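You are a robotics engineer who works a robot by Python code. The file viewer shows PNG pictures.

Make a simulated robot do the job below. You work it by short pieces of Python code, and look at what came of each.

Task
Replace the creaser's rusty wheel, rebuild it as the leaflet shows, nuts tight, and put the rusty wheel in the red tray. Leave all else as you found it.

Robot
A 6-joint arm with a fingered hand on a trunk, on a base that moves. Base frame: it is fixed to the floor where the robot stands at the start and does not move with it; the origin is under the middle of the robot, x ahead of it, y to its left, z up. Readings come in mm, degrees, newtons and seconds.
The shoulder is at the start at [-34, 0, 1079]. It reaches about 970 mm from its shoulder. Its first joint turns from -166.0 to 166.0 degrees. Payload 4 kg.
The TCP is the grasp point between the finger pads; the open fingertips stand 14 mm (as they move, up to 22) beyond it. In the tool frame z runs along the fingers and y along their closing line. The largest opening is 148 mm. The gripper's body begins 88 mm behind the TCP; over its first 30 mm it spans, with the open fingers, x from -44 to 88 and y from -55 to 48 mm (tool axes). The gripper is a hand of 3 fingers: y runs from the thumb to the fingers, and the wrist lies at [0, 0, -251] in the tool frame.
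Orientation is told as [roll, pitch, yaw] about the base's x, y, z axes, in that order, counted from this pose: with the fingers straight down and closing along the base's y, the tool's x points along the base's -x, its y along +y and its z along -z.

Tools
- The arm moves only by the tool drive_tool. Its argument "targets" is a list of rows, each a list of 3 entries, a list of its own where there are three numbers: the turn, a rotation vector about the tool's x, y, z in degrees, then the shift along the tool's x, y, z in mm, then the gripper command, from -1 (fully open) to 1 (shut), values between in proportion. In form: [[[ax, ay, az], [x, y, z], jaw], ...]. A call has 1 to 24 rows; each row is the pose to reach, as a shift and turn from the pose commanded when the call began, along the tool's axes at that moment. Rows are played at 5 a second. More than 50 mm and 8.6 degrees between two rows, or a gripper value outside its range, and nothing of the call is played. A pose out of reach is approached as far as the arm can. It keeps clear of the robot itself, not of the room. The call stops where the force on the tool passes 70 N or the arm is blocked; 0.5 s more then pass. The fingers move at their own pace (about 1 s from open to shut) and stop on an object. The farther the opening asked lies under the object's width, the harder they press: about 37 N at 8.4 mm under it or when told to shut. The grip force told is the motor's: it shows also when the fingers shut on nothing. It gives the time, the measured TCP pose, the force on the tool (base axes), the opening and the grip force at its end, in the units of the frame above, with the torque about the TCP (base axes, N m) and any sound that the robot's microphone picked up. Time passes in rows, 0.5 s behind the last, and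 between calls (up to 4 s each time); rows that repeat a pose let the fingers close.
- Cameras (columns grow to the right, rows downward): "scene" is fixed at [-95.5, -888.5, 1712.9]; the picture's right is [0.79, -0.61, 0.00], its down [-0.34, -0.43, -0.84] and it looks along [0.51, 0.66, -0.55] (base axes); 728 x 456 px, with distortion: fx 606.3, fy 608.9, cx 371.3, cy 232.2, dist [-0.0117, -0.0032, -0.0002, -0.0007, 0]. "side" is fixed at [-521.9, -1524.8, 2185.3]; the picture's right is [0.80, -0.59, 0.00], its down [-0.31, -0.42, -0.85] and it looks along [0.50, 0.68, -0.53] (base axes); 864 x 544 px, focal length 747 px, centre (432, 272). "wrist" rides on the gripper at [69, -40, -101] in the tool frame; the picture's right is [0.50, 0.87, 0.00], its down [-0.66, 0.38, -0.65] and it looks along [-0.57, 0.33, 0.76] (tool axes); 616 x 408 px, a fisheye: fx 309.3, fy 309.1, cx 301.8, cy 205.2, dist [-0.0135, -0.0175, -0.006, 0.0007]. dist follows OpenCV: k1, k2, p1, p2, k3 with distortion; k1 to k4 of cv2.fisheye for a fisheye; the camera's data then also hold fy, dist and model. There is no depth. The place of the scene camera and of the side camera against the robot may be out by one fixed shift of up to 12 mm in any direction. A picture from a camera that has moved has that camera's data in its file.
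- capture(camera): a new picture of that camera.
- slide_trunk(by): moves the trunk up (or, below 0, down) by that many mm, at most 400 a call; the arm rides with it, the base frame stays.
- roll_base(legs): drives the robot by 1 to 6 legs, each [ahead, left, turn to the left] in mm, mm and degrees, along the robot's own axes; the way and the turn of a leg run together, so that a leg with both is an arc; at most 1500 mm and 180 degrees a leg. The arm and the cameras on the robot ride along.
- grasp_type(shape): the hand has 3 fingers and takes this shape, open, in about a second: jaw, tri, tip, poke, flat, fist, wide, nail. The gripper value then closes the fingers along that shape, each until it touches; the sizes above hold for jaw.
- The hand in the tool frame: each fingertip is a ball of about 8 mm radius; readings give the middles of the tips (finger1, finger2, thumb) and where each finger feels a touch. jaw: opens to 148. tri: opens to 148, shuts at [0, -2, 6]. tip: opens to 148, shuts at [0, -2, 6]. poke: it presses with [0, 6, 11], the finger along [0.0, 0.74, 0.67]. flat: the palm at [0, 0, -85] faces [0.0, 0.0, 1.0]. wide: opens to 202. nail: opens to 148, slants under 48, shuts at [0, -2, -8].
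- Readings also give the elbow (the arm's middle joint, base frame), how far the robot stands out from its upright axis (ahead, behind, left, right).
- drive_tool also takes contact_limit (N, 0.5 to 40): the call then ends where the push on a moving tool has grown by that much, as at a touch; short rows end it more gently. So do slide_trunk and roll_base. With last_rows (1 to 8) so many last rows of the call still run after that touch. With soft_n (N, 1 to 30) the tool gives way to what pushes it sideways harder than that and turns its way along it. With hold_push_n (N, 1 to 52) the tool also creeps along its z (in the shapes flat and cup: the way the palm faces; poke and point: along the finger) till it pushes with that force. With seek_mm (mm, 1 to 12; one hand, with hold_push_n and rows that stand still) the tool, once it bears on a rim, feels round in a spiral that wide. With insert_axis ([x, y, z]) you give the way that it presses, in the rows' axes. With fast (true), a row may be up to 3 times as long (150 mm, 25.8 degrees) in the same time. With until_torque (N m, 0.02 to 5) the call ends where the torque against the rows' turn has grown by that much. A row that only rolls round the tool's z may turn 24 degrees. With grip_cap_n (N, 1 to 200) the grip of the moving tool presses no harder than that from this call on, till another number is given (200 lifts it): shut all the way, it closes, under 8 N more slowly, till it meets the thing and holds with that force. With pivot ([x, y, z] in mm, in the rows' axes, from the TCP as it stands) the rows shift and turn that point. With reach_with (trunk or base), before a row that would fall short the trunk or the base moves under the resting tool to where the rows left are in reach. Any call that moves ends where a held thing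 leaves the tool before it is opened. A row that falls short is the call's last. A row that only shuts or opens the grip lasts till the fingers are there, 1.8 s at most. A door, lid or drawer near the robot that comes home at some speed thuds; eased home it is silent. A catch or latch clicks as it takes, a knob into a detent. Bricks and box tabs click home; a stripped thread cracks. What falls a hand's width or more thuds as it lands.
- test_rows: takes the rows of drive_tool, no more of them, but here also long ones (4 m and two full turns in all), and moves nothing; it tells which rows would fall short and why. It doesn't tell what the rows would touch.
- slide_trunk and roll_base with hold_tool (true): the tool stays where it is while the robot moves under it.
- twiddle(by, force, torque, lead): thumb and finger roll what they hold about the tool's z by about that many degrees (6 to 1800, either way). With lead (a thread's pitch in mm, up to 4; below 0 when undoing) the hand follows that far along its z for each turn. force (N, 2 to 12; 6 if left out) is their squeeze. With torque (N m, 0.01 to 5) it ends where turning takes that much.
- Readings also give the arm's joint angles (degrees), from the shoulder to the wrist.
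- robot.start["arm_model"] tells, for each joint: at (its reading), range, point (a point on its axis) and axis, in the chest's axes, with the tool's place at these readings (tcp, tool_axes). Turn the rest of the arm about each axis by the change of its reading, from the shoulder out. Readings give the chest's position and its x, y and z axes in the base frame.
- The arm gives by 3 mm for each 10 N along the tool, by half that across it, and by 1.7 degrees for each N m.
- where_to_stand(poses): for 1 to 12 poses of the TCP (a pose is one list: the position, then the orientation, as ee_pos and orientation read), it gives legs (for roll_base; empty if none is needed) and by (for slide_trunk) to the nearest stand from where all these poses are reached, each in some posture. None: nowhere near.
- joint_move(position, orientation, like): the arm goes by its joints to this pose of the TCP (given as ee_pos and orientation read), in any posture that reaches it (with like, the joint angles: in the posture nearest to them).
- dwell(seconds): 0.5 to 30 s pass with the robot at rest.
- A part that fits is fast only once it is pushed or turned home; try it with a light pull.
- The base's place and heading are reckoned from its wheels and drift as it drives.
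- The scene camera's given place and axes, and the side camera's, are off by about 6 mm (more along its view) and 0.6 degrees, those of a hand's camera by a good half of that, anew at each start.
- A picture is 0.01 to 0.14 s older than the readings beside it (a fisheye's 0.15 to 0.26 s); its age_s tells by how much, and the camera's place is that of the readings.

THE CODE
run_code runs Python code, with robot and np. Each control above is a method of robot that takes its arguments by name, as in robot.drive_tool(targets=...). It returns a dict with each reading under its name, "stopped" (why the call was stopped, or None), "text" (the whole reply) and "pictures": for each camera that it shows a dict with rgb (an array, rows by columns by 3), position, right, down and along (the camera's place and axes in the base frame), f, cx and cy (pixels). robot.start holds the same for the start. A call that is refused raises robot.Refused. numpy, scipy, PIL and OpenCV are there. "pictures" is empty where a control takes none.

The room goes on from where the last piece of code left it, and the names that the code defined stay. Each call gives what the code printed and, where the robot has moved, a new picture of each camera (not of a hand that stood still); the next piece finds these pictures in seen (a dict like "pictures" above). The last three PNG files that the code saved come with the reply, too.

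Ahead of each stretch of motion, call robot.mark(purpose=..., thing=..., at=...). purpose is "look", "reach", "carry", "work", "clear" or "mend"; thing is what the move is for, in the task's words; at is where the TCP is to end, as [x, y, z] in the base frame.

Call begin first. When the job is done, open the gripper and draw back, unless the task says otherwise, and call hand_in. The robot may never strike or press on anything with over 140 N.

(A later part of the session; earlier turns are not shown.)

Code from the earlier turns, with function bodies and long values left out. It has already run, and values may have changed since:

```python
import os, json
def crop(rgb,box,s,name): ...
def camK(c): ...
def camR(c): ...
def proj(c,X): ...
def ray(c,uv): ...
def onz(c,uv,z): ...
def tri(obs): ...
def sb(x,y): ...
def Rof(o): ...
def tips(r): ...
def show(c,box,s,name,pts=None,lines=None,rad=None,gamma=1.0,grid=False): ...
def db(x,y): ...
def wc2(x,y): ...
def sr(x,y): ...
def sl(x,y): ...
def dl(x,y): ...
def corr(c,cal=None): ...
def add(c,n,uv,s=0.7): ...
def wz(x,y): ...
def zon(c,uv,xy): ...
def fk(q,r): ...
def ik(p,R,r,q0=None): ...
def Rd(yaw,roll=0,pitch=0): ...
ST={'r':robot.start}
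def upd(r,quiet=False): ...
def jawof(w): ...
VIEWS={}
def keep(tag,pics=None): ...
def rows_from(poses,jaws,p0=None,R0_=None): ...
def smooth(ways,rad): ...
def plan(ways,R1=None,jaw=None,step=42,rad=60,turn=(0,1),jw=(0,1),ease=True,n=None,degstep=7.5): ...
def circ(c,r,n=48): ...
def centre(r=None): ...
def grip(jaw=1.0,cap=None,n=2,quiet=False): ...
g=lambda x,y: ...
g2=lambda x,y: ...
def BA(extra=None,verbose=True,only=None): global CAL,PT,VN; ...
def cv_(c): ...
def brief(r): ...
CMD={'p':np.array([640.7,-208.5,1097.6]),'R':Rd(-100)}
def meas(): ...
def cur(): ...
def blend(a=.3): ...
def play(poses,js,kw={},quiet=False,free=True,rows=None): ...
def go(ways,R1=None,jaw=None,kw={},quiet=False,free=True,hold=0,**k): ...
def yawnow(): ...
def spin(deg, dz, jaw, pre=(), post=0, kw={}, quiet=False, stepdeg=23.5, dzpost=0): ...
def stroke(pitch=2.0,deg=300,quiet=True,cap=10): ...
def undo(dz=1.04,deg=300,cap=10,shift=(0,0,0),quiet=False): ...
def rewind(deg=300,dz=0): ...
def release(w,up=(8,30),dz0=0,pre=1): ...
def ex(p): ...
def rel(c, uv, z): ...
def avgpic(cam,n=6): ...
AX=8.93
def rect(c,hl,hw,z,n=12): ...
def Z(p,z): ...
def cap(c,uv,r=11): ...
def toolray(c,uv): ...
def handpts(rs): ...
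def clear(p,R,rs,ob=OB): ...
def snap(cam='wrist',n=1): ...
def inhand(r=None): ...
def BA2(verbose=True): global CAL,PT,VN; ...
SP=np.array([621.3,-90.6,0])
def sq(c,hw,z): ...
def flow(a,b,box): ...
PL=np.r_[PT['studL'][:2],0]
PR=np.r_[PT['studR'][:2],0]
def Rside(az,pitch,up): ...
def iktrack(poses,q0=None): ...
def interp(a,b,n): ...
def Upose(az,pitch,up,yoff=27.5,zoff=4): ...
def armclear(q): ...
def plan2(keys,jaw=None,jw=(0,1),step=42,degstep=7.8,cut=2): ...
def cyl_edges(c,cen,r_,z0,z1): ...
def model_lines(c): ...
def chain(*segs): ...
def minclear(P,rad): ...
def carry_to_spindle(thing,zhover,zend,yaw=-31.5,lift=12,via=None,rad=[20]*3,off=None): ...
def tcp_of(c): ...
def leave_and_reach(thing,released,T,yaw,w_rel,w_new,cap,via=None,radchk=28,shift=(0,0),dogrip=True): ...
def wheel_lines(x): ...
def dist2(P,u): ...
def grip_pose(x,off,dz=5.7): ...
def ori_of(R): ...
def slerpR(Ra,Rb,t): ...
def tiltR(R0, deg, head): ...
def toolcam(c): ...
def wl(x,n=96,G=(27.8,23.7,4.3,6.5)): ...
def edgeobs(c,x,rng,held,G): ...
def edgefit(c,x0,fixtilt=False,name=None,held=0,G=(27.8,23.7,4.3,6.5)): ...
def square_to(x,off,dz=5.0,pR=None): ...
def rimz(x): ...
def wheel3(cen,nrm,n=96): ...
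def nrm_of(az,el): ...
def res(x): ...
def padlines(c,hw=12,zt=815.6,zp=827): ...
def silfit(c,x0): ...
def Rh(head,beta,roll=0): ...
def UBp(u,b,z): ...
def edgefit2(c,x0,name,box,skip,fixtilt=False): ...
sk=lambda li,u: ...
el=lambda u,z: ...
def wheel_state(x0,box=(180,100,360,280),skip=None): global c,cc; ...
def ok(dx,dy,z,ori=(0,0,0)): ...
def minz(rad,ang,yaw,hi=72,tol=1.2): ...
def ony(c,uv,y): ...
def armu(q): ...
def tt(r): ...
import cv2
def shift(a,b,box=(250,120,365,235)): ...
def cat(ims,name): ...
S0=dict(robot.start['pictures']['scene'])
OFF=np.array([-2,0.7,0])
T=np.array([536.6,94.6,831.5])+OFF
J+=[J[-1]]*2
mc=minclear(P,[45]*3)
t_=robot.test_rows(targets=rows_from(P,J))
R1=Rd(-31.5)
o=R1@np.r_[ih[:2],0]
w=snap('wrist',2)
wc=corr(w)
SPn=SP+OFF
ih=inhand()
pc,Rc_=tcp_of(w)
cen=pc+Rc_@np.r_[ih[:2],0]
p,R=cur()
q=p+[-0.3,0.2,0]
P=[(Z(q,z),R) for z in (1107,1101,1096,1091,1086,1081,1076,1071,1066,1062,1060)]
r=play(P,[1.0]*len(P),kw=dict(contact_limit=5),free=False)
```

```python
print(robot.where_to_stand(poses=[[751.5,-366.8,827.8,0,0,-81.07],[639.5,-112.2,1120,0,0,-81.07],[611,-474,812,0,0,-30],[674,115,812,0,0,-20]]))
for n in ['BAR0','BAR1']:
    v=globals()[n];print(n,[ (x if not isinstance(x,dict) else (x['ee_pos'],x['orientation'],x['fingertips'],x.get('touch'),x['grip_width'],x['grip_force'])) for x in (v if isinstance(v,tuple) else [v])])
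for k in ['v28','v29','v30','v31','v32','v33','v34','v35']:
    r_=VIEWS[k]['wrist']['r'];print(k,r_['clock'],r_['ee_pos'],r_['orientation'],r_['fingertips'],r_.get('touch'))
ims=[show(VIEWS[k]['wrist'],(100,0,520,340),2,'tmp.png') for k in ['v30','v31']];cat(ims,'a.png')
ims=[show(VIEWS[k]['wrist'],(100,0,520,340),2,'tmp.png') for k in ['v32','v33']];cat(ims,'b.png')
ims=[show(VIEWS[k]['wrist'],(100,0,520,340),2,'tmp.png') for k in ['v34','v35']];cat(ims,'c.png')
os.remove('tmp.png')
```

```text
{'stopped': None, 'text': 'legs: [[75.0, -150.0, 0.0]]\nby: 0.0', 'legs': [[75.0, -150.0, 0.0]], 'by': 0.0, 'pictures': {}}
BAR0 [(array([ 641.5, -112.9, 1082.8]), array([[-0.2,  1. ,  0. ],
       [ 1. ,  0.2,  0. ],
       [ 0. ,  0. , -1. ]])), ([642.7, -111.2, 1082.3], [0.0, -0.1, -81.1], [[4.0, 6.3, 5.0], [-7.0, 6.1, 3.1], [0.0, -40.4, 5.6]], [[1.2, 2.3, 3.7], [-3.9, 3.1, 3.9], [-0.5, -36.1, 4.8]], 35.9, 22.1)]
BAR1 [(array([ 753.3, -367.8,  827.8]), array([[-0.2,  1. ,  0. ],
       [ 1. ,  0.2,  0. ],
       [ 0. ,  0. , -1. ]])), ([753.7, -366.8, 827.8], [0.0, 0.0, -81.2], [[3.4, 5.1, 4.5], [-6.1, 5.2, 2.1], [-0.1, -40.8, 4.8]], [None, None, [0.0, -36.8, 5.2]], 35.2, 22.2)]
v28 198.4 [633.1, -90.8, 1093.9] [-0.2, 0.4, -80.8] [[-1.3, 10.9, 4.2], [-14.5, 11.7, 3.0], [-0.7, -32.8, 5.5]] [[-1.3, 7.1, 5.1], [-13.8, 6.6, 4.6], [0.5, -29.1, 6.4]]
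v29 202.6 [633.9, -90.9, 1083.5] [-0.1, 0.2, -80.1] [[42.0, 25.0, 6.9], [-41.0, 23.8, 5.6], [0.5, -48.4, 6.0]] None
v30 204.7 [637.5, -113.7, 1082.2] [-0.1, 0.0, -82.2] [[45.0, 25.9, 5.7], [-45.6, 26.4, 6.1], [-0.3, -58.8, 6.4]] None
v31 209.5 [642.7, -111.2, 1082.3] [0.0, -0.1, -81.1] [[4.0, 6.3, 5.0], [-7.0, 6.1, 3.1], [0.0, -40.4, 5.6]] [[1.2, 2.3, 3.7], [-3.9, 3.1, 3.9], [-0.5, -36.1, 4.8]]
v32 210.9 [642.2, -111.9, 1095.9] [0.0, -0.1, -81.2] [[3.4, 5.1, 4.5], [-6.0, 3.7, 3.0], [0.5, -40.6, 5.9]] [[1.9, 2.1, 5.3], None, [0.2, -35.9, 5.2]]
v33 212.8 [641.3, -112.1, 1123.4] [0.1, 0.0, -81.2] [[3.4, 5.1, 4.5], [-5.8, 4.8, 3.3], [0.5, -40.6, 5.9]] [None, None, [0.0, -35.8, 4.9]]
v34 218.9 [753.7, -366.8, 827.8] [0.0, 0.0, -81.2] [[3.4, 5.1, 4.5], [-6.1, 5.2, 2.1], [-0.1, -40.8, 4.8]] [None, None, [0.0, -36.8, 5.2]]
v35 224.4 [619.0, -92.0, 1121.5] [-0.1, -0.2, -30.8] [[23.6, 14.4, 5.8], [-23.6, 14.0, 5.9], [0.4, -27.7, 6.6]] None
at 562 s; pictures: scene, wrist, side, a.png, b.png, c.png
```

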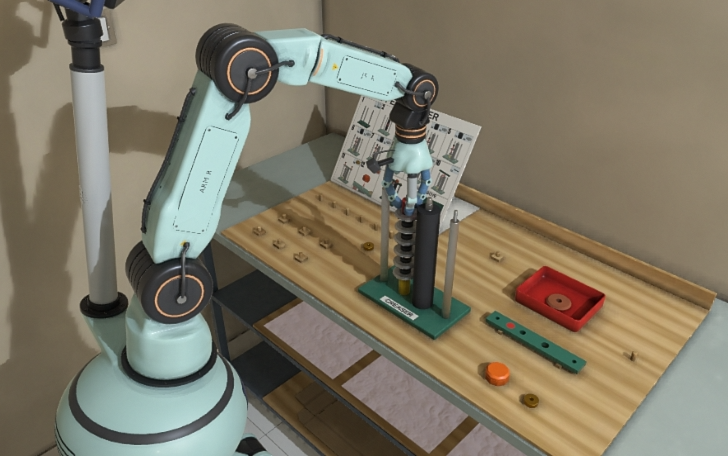

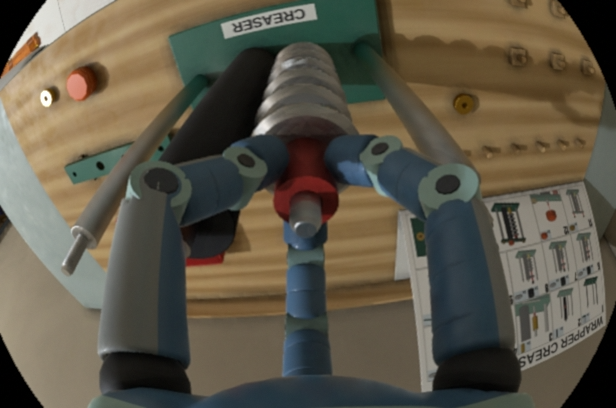

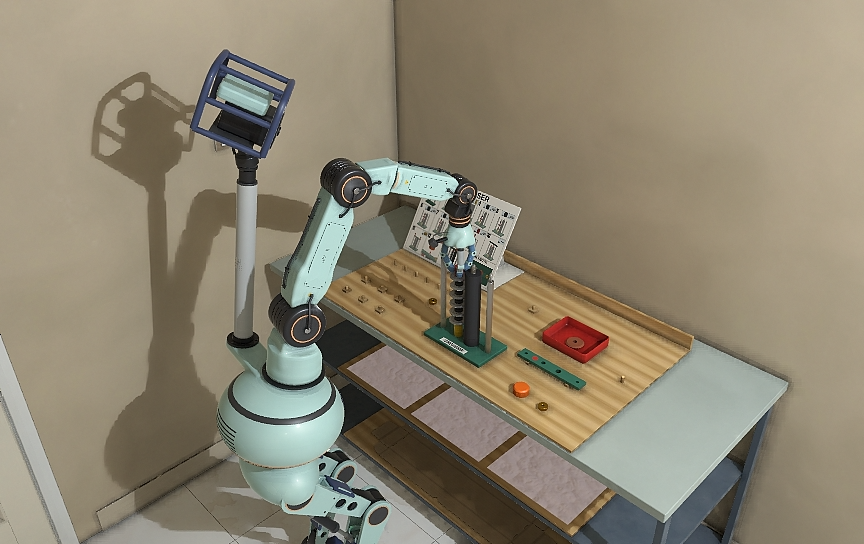

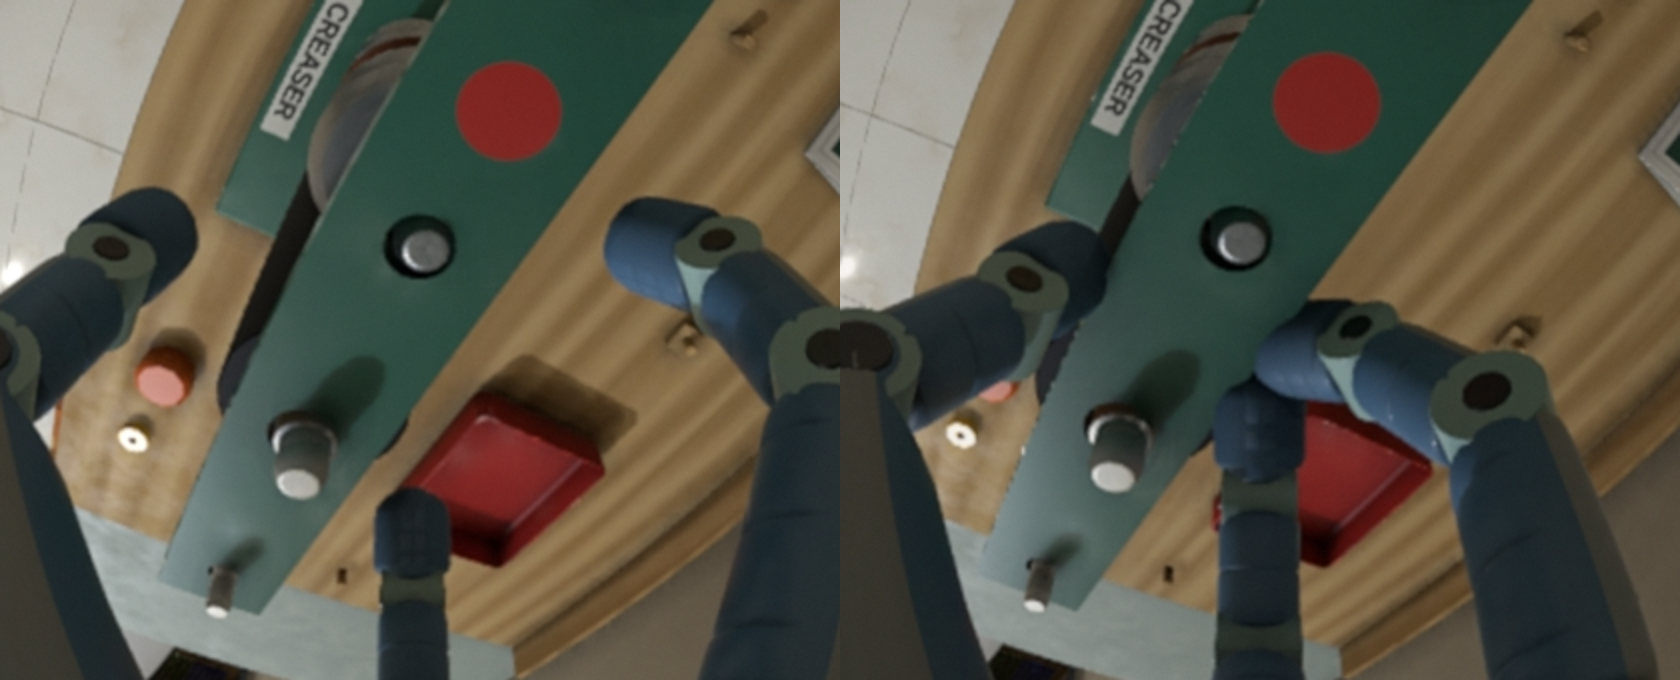

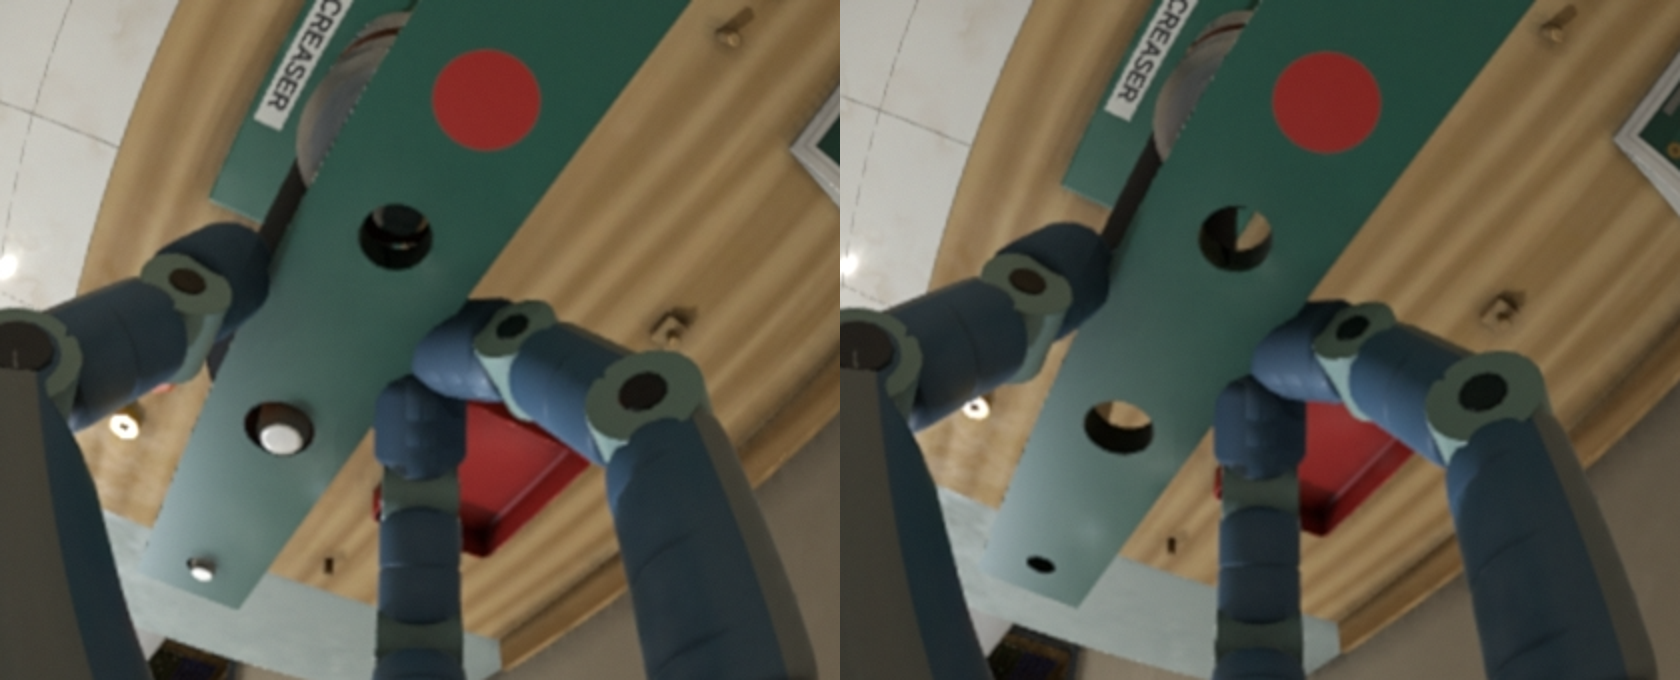

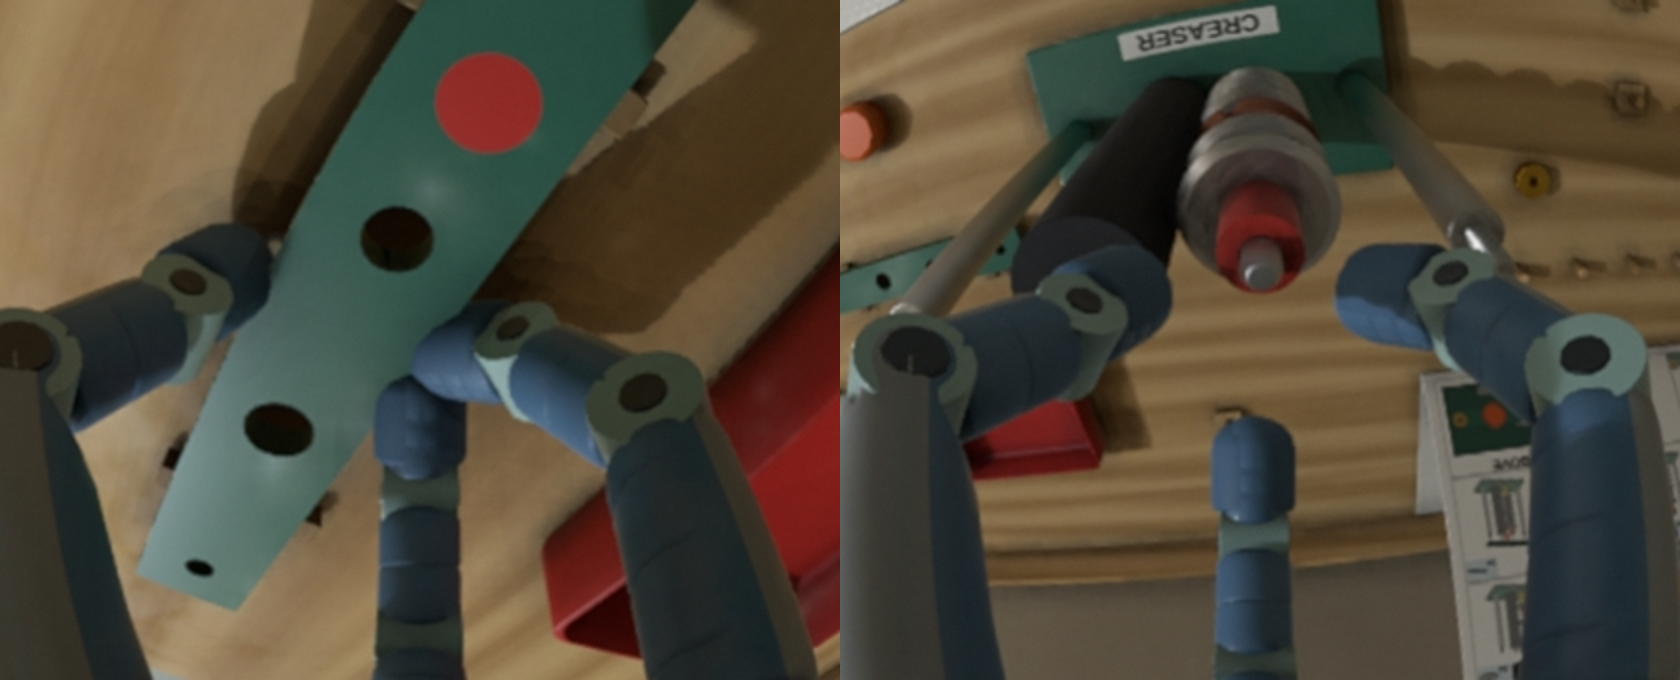

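```python
for k in ['v23','v24','v25','v26','v27','v28']:
    r_=VIEWS[k]['wrist']['r'];print(k,r_['clock'],r_['ee_pos'],r_['orientation'],r_['fingertips'],r_.get('touch'),r_['grip_force'],r_['force'])
s=snap('scene',4);sd=snap('side',3)
a=show(s,(475,295,600,385),8,'a.png')
b=show(S0,(475,295,600,385),8,'b.png')
show(VIEWS['v34']['wrist'],(130,0,480,330),3.5,'c.png',gamma=.6)
```

```text
v23 187.3 [635.1, -116.9, 1122.7] [-0.4, 0.4, -81.2] [[42.8, 24.7, 6.1], [-42.8, 25.4, 5.8], [-0.1, -50.1, 6.7]] None 0.0 [-0.1, 0.5, -0.2]
v24 191.3 [634.1, -114.0, 1083.5] [-0.1, 0.2, -81.1] [[24.2, 15.4, 7.6], [-33.6, 18.6, 5.9], [0.4, -32.7, 6.5]] [[23.5, 9.8, 6.7], [-33.0, 14.6, 13.4], [0.4, -26.6, 5.7]] 0.1 [2.1, 0.3, 1.2]
v25 195.0 [630.3, -93.2, 1082.5] [-0.3, 0.2, -81.1] [[23.4, 16.2, 7.0], [-28.7, 16.6, 6.3], [-0.7, -32.8, 5.5]] [[23.5, 9.6, 7.1], None, [0.1, -27.3, 5.8]] 0.1 [1.4, 1.4, 1.3]
v26 196.0 [630.8, -92.2, 1082.2] [-0.4, 0.3, -81.2] [[16.7, 14.9, 8.7], [-28.7, 16.6, 6.3], [-0.7, -32.8, 5.5]] [[16.9, 9.5, 9.0], None, [0.0, -26.4, 5.9]] 0.1 [4.2, 3.2, 0.9]
v27 196.7 [631.3, -91.9, 1082.2] [-0.3, 0.3, -81.2] [[12.3, 13.9, 9.7], [-26.8, 14.6, 5.9], [-0.7, -32.8, 5.5]] [[12.1, 7.9, 10.6], [-26.9, 7.5, 5.8], [0.3, -27.7, 5.6]] 21.7 [4.2, 3.7, 0.3]
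v28 198.4 [633.1, -90.8, 1093.9] [-0.2, 0.4, -80.8] [[-1.3, 10.9, 4.2], [-14.5, 11.7, 3.0], [-0.7, -32.8, 5.5]] [[-1.3, 7.1, 5.1], [-13.8, 6.6, 4.6], [0.5, -29.1, 6.4]] 21.9 [7.0, 4.0, -5.0]
at 562 s; pictures: a.png, b.png, c.png
```

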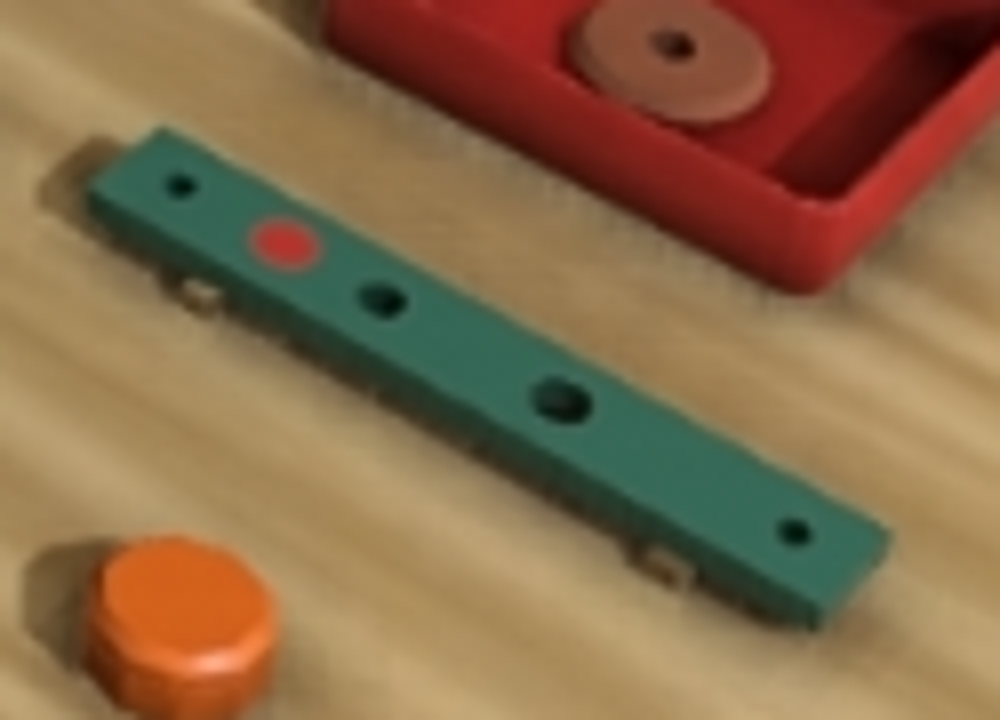

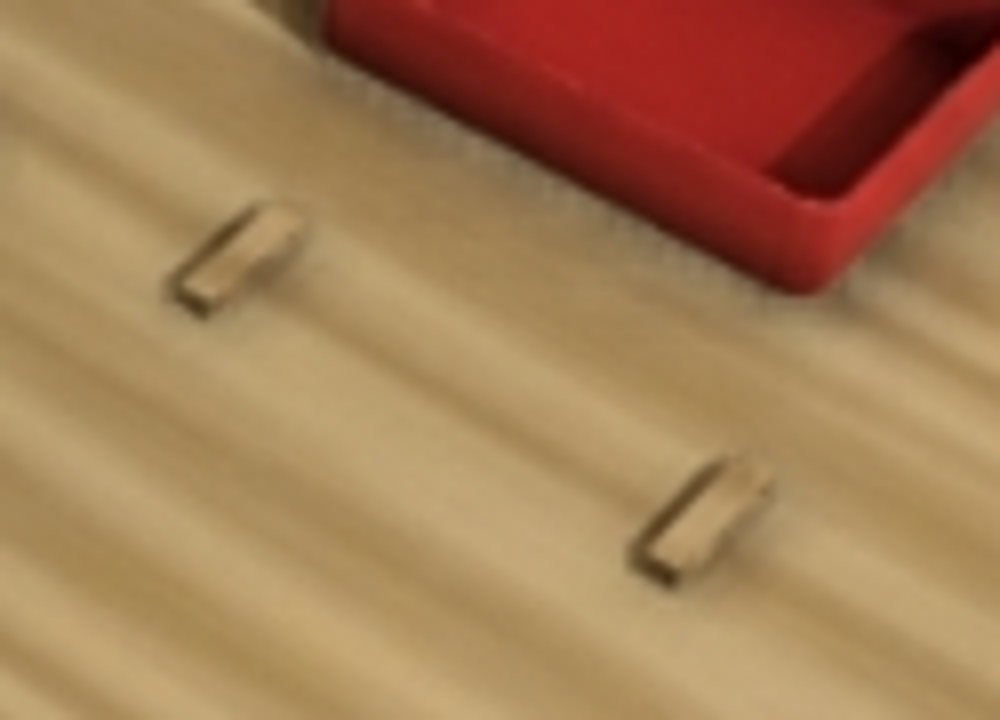

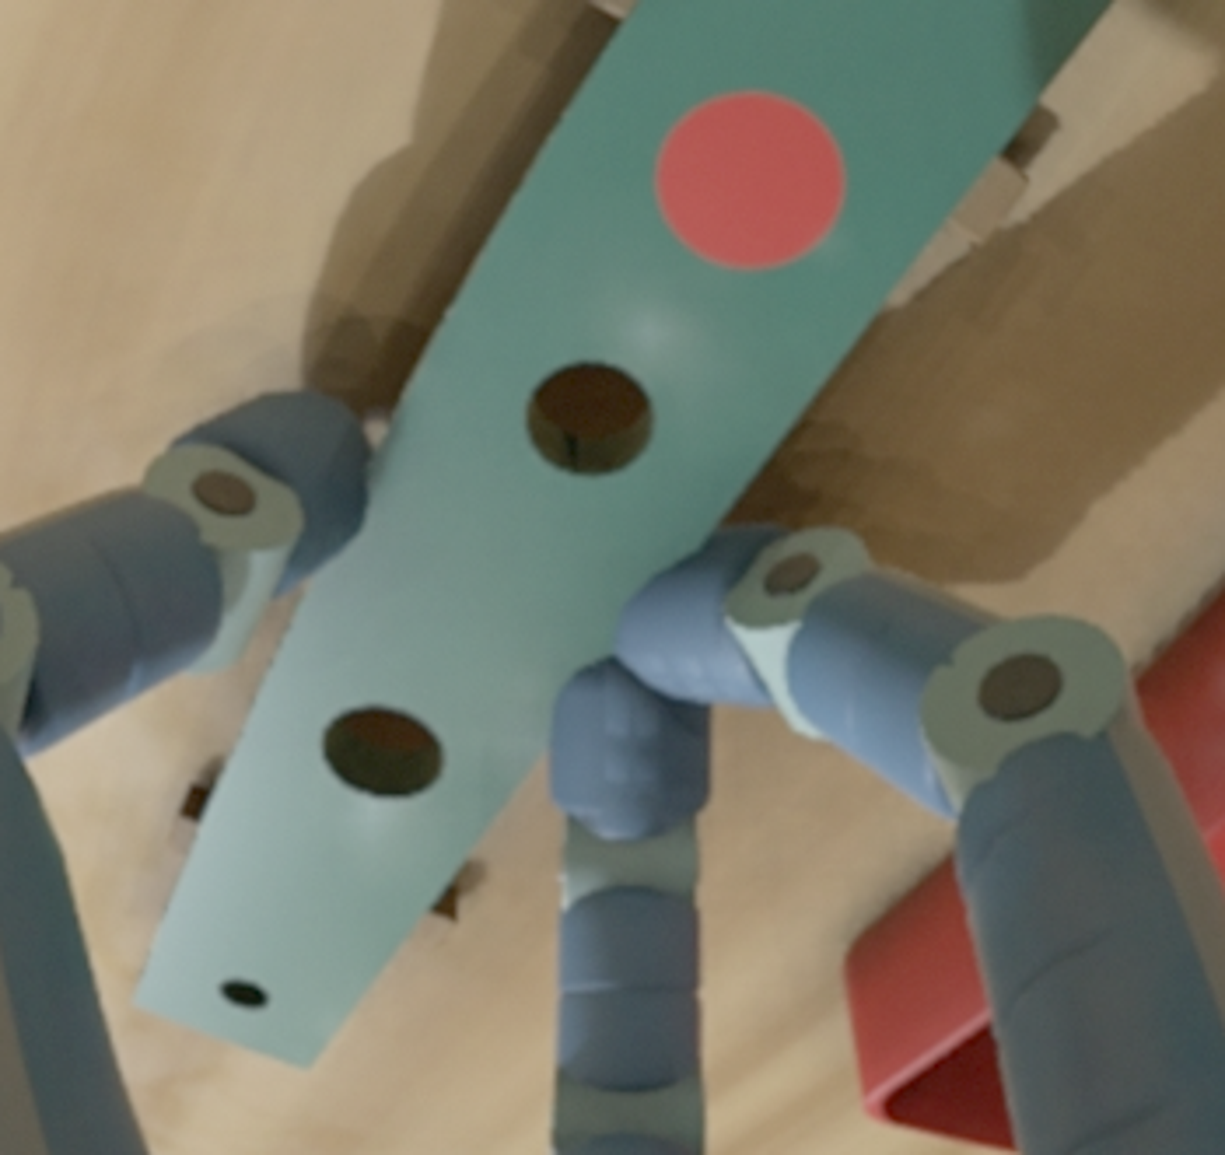

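```python
p,R=cur();q=p+[-0.5,-0.5,0]
robot.mark(purpose="clear",thing="red spacer",at=[float(q[0]),float(q[1]),1142.0])
j=jawof(42)
P=[(p+[0,0,1],R),(q+[0,0,10],R),(q+[0,0,34],R),(q+[0,0,62],R),(Z(q,1142),R)]
J=[j,j,j,jawof(55),jawof(84)]
mc=minclear(P[:3],[29]*3);print({k:(v[0],v[1].tolist()) for k,v in mc.items()})
r=play(P,J)
assert r['stopped'] is None
robot.mark(purpose="reach",thing="top bar",at=[753.5,-367.5,827.8])
r=robot.roll_base(legs=[[68.2,-26.0,0]]);upd(r);print(r['robot x, y, heading'])
CMD['p'],CMD['R']=meas()
w=snap('wrist',3);wc=corr(w);print(w['age_s'] if 'age_s' in w else None,tcp_of(w)[0])
show(wc,(0,0,616,408),2.5,'w.png',lines=[circ(Z(SP,1034.8),27),circ(Z(SP,1081.6),3.75),circ(Z(PL,1092),4),circ(Z(PR,1092),4),circ([610.3,-390.5,829],21)])
```

```text
{'roller': (5.9, [619.0, -89.0, 1060.0]), 'shaft': (21.0, [619.0, -89.0, 1060.0]), 'postL': (10.2, [619.0, -89.0, 1060.0]), 'studL': (8.4, [619.0, -89.0, 1060.0]), 'postR': (74.5, [619.0, -89.0, 1060.0]), 'studR': (73.4, [619.0, -89.0, 1060.0]), 'spindle': (11.1, [618.0, -89.0, 1070.0]), 'low': (98.8, [619.0, -89.0, 1060.0])}
t 565.0 pos [617.7, -88.0, 1141.2] ori [0.0, -0.2, -31.8] F [-0.1, -0.5, 0.8] T [-0.04, -0.01, 0.0] w 83.2 gf 0.1 stop None {}
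   tips [[43.3, 24.6, 6.5], [-42.9, 24.8, 5.9], [0.2, -49.8, 6.7]] touch None
t 566.3 pos [686.4, -113.6, 1140.1] ori [0.0, 0.0, -31.7] F [0.5, 0.4, -0.1] T [0.05, -0.01, 0.0] w 83.9 gf 0.0 stop None {}
   tips [[43.3, 24.6, 6.5], [-42.9, 24.8, 5.9], [0.2, -49.8, 6.7]] touch None
[224.2, -75.0, 0.3]
0.254 [ 685.5 -113.3 1139.7]
at 566 s; pictures: scene, wrist, side, w.png
```

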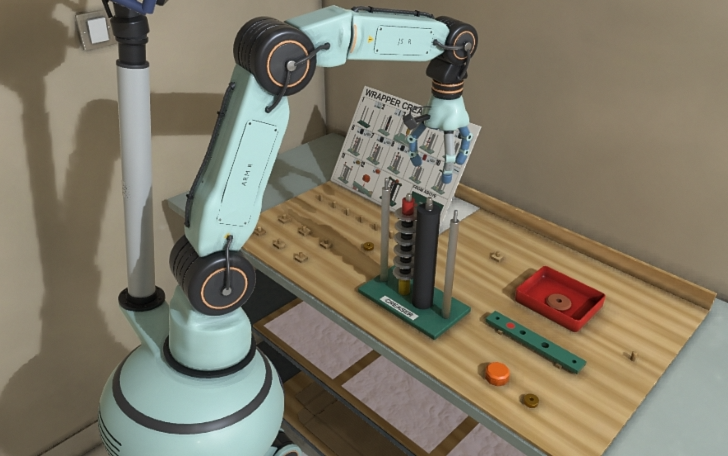

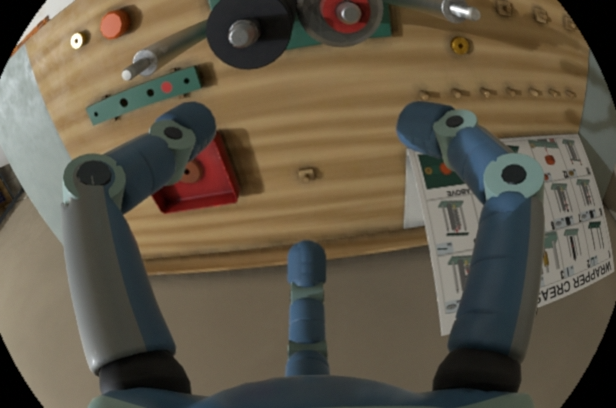

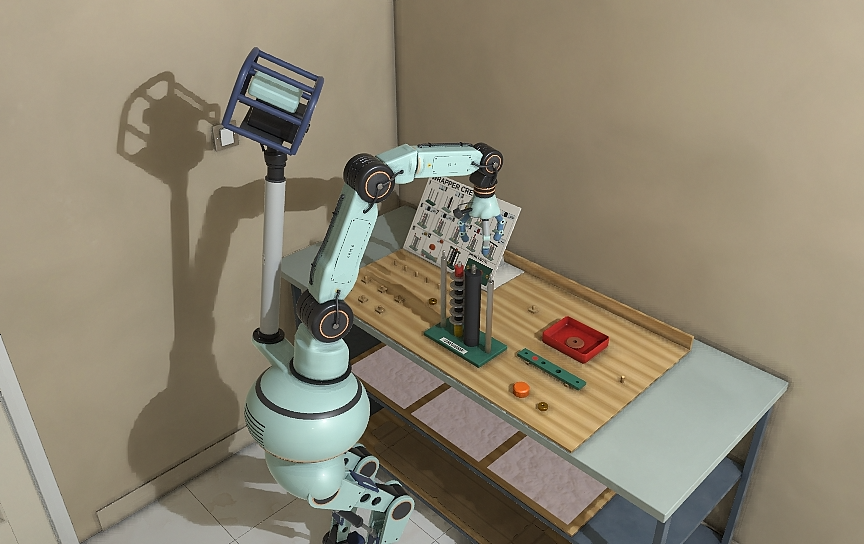

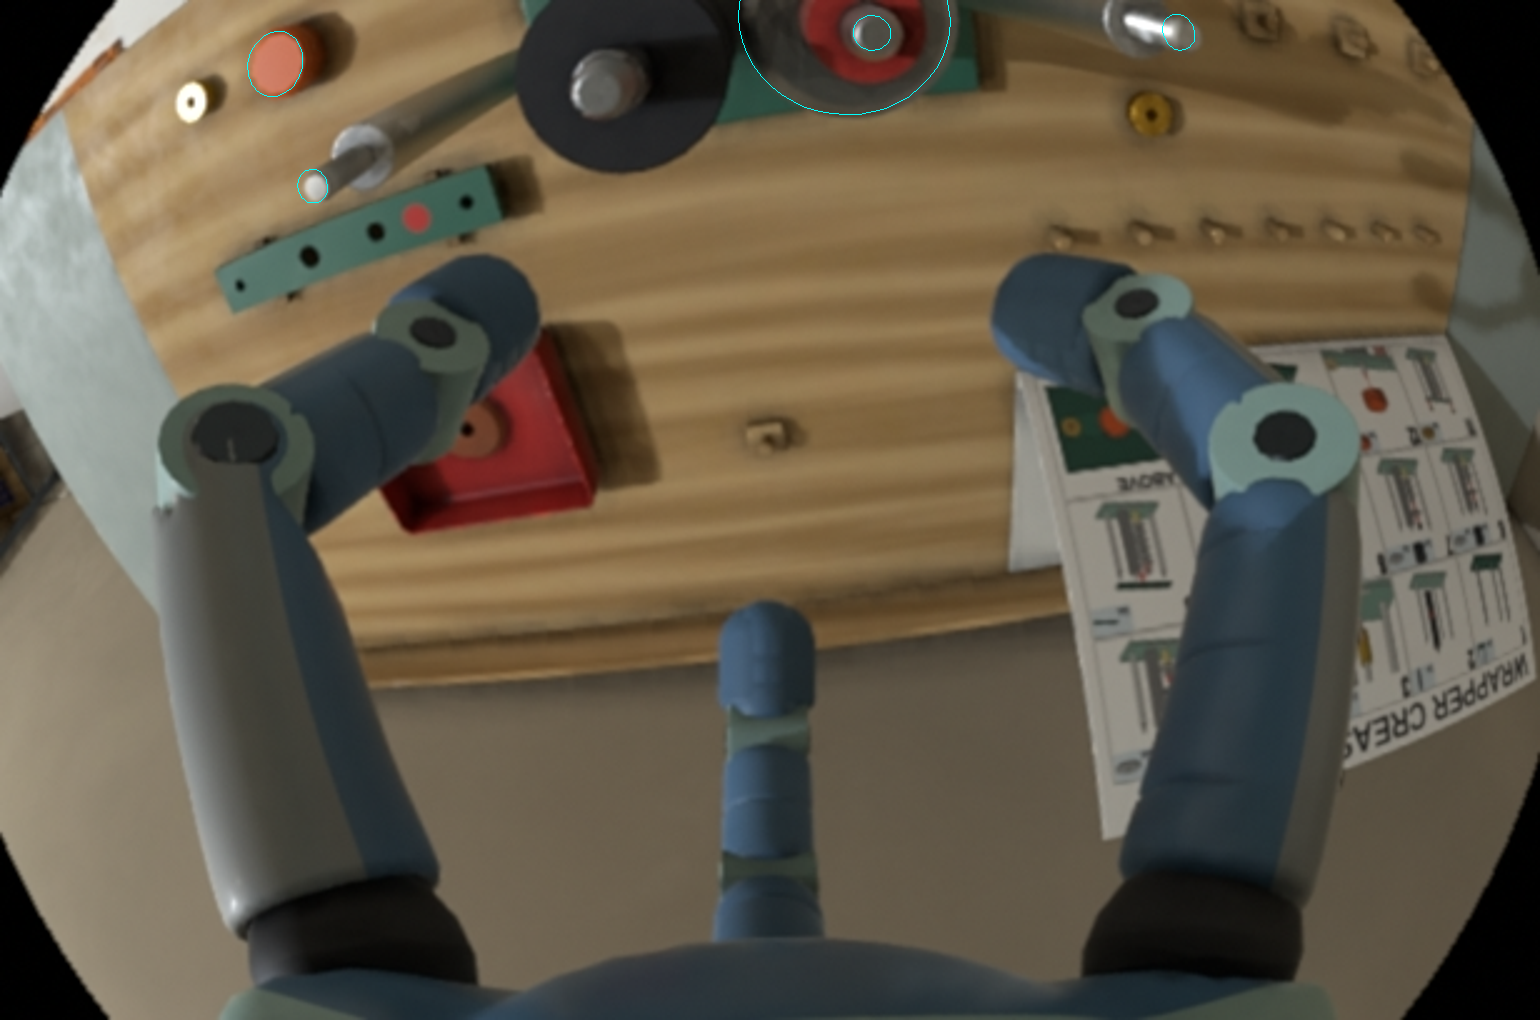

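```python
OFF=np.zeros(3)
T=np.array([753.5,-367.5,827.8]);RB=Rd(AX-90);print(AX)
p,R=cur()
P,J=chain(([[742,-330,1110],Z(T,900),T+[0,0,18]],RB,jawof(84),dict(step=44,rad=90,turn=(0.05,.7))),([T],None,None,dict(step=9,ease=False)))
P+=[P[-1]]*2;J+=[J[-1]]*2
mc=minclear(P,[50]*3);print(len(P),{k:v[0] for k,v in mc.items()})
assert min(v[0] for v in mc.values())>15
t_=robot.test_rows(targets=rows_from(P,J));print(t_['text'][:200])
Q=iktrack(P);print([armclear(q[:7]) for q in Q])
r=play(P,J)
w=snap('wrist',2);keep('B1')
a=show(w,(130,0,480,330),2.6,'tmp.png',grid=True);b=show(VIEWS['v34']['wrist'],(130,0,480,330),2.6,'tmp.png',grid=True);cat([a,b],'cmp.png');os.remove('tmp.png')
```

```text
8.93
17 {'roller': 56.3, 'shaft': 40.0, 'postL': 77.4, 'studL': 66.2, 'postR': 49.6, 'studR': 31.3, 'spindle': 54.7, 'low': 175.2}
every row is in reach
fingertips at the last pose, as now bent (base frame): [[771.0, -321.0, 823.0], [785.0, -406.0, 823.0], [704.0, -375.0, 823.0]]
[138, 136, 132, 133, 139, 141, 137, 130, 127, 123, 101, 84, 76, 72, 68, 68, 68]
t 569.7 pos [752.3, -369.0, 828.3] ori [0.0, 0.1, -81.0] F [-0.16, 0.1, 0.23] T [0.01, -0.01, 0.0] w 83.9 gf 0.0 stop None {}
   tips [[43.3, 24.6, 6.5], [-42.9, 24.8, 5.9], [0.2, -49.8, 6.7]] touch None
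at 570 s; pictures: scene, wrist, side, cmp.png
```

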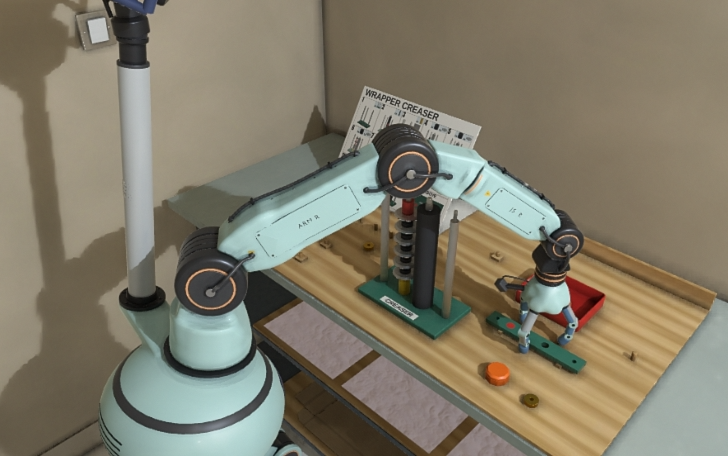

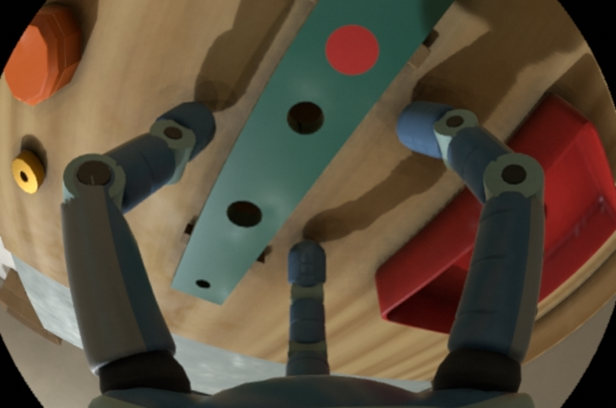

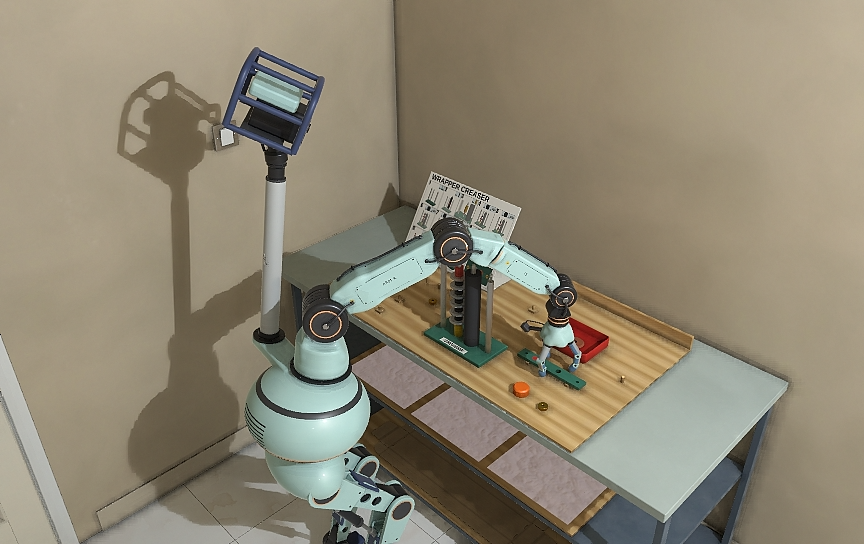

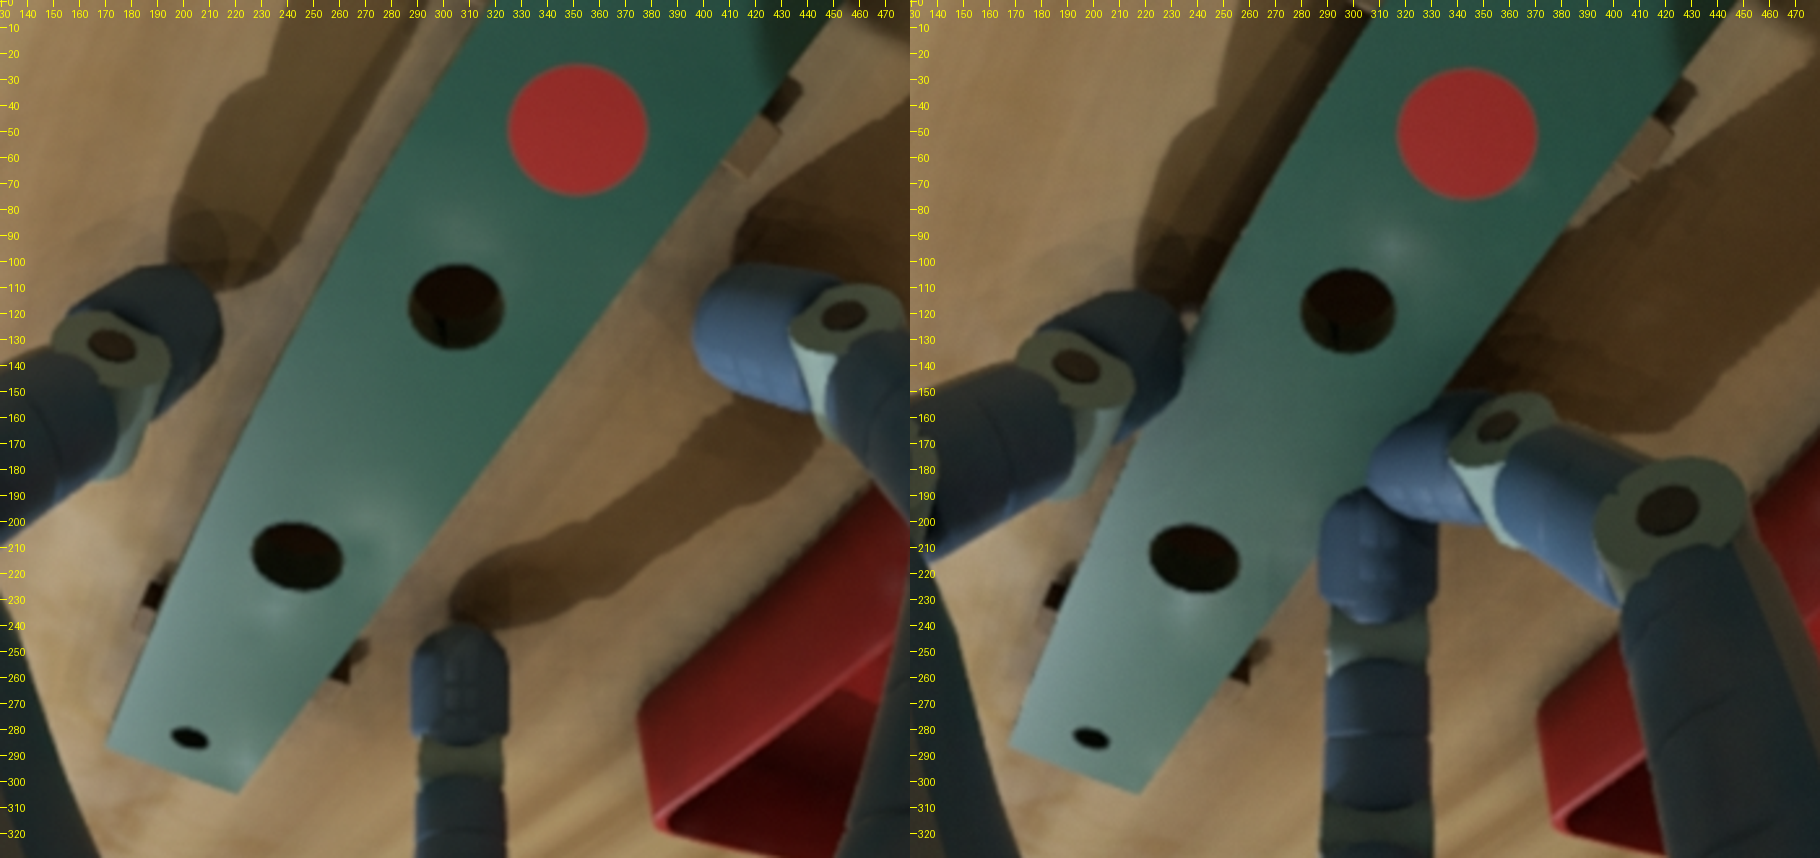

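```python
def blob(c,uv,kind,rad=26):
    im=c['rgb'].astype(float);u0,v0=uv;yy,xx=np.mgrid[0:im.shape[0],0:im.shape[1]]
    m=((xx-u0)**2+(yy-v0)**2)<rad**2
    if kind=='red': g=im[...,0]-im[...,1];mask=(g>(g[int(v0),int(u0)]+np.percentile(g[m],5))/2)&m
    else:
        g=im[...,1];ring=m&(((xx-u0)**2+(yy-v0)**2)>(rad-3)**2);bgv=np.median(g[ring]);mask=(g<(bgv+g[int(v0),int(u0)])/2+bgv*0.08)&m
    from scipy import ndimage as ni
    lab,n=ni.label(mask);k=lab[int(v0),int(u0)];mk=ni.binary_fill_holes(lab==k)
    cs=cv2.findContours(mk.astype(np.uint8),cv2.RETR_EXTERNAL,cv2.CHAIN_APPROX_NONE)[0][0][:,0,:].astype(float)
    return cs
def barfeat(c,guess,z):
    tc=toolcam(c);out=[]
    for uv,kind,rad in zip(guess,['red','dark','dark','dark'],[34,24,23,12]):
        cs=blob(c,uv,kind,rad);X=np.array([onz(tc,u,z) for u in cs])[:,:2]
        A=np.c_[2*X,np.ones(len(X))];sol=np.linalg.lstsq(A,(X**2).sum(1),rcond=None)[0];out.append([sol[0],sol[1],np.sqrt(sol[2]+sol[0]**2+sol[1]**2)])
    return np.array(out)
np.set_printoptions(precision=2,suppress=True)
for z in (0,1.5,3):
    A=barfeat(w,[(351,49),(305,117),(243,213),(202,283)],z);B=barfeat(VIEWS['v34']['wrist'],[(344,51),(298,119),(239,214),(199,283)],z)
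    print(z);print(np.c_[A,B]);print('len',A[1,0]-A[3,0],B[1,0]-B[3,0],A[1,0]-A[2,0],B[1,0]-B[2,0])
print(CMD['p'],tcp_of(w)[0],tcp_of(VIEWS['v34']['wrist'])[0])
```

```text
0
[[ 55.98 -16.42   8.54  54.11 -18.26   8.54]
 [ 26.58 -16.86   6.34  24.87 -18.7    6.33]
 [-26.18 -17.43   7.78 -27.74 -19.25   7.77]
 [-90.78 -18.32   3.96 -92.03 -19.99   3.92]]
len 117.36365070593095 116.90277949984008 52.759756574439635 52.612104536832234
1.5
[[ 55.84 -16.06   8.67  53.94 -17.92   8.67]
 [ 26.   -16.5    6.44  24.26 -18.37   6.42]
 [-27.55 -17.08   7.9  -29.14 -18.93   7.89]
 [-93.13 -17.98   4.02 -94.39 -19.68   3.98]]
len 119.12453594187355 118.65674997727268 53.5513464393172 53.40147907957625
3
[[ 55.7  -15.69   8.8   53.77 -17.58   8.8 ]
 [ 25.41 -16.14   6.53  23.66 -18.04   6.52]
 [-28.93 -16.74   8.01 -30.54 -18.61   8.  ]
 [-95.47 -17.64   4.08 -96.76 -19.37   4.04]]
len 120.8854211778161 120.41072045470526 54.342936304194716 54.1908536223203
[ 753.14 -367.95  827.95] [ 752.43 -370.27  826.99] [ 753.21 -368.29  827.59]
at 570 s; pictures: none, as the robot has not moved
```

```python
p,R=cur();q=p+R@np.array([-0.3,1.9,0])
r=play([(q,R)]*5,[jawof(80),1,1,1,1],kw=dict(grip_cap_n=22),free=False)
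w=snap('wrist',2);keep('B2')
A=barfeat(w,[(346,50),(299,118),(239,213),(200,283)],2.7);print(A)
show(w,(130,0,480,330),2.6,'w.png',grid=True)
```

```text
t 573.2 pos [755.0, -368.7, 828.1] ori [0.0, 0.0, -81.0] F [-0.08, 0.23, 0.08] T [0.03, 0.0, -0.03] w 40.9 gf 21.7 stop None {}
   tips [[7.9, 6.6, 0.9], [-4.6, 7.3, 2.0], [0.4, -38.4, 5.9]] touch [[5.6, 2.8, 0.5], [-2.9, 3.2, 2.3], [-0.6, -34.3, 4.3]]
[[ 57.51 -18.85   8.82]
 [ 27.06 -17.85   6.6 ]
 [-28.05 -15.97   7.98]
 [-96.12 -19.2   10.55]]
at 573 s; pictures: scene, wrist, side, w.png
```

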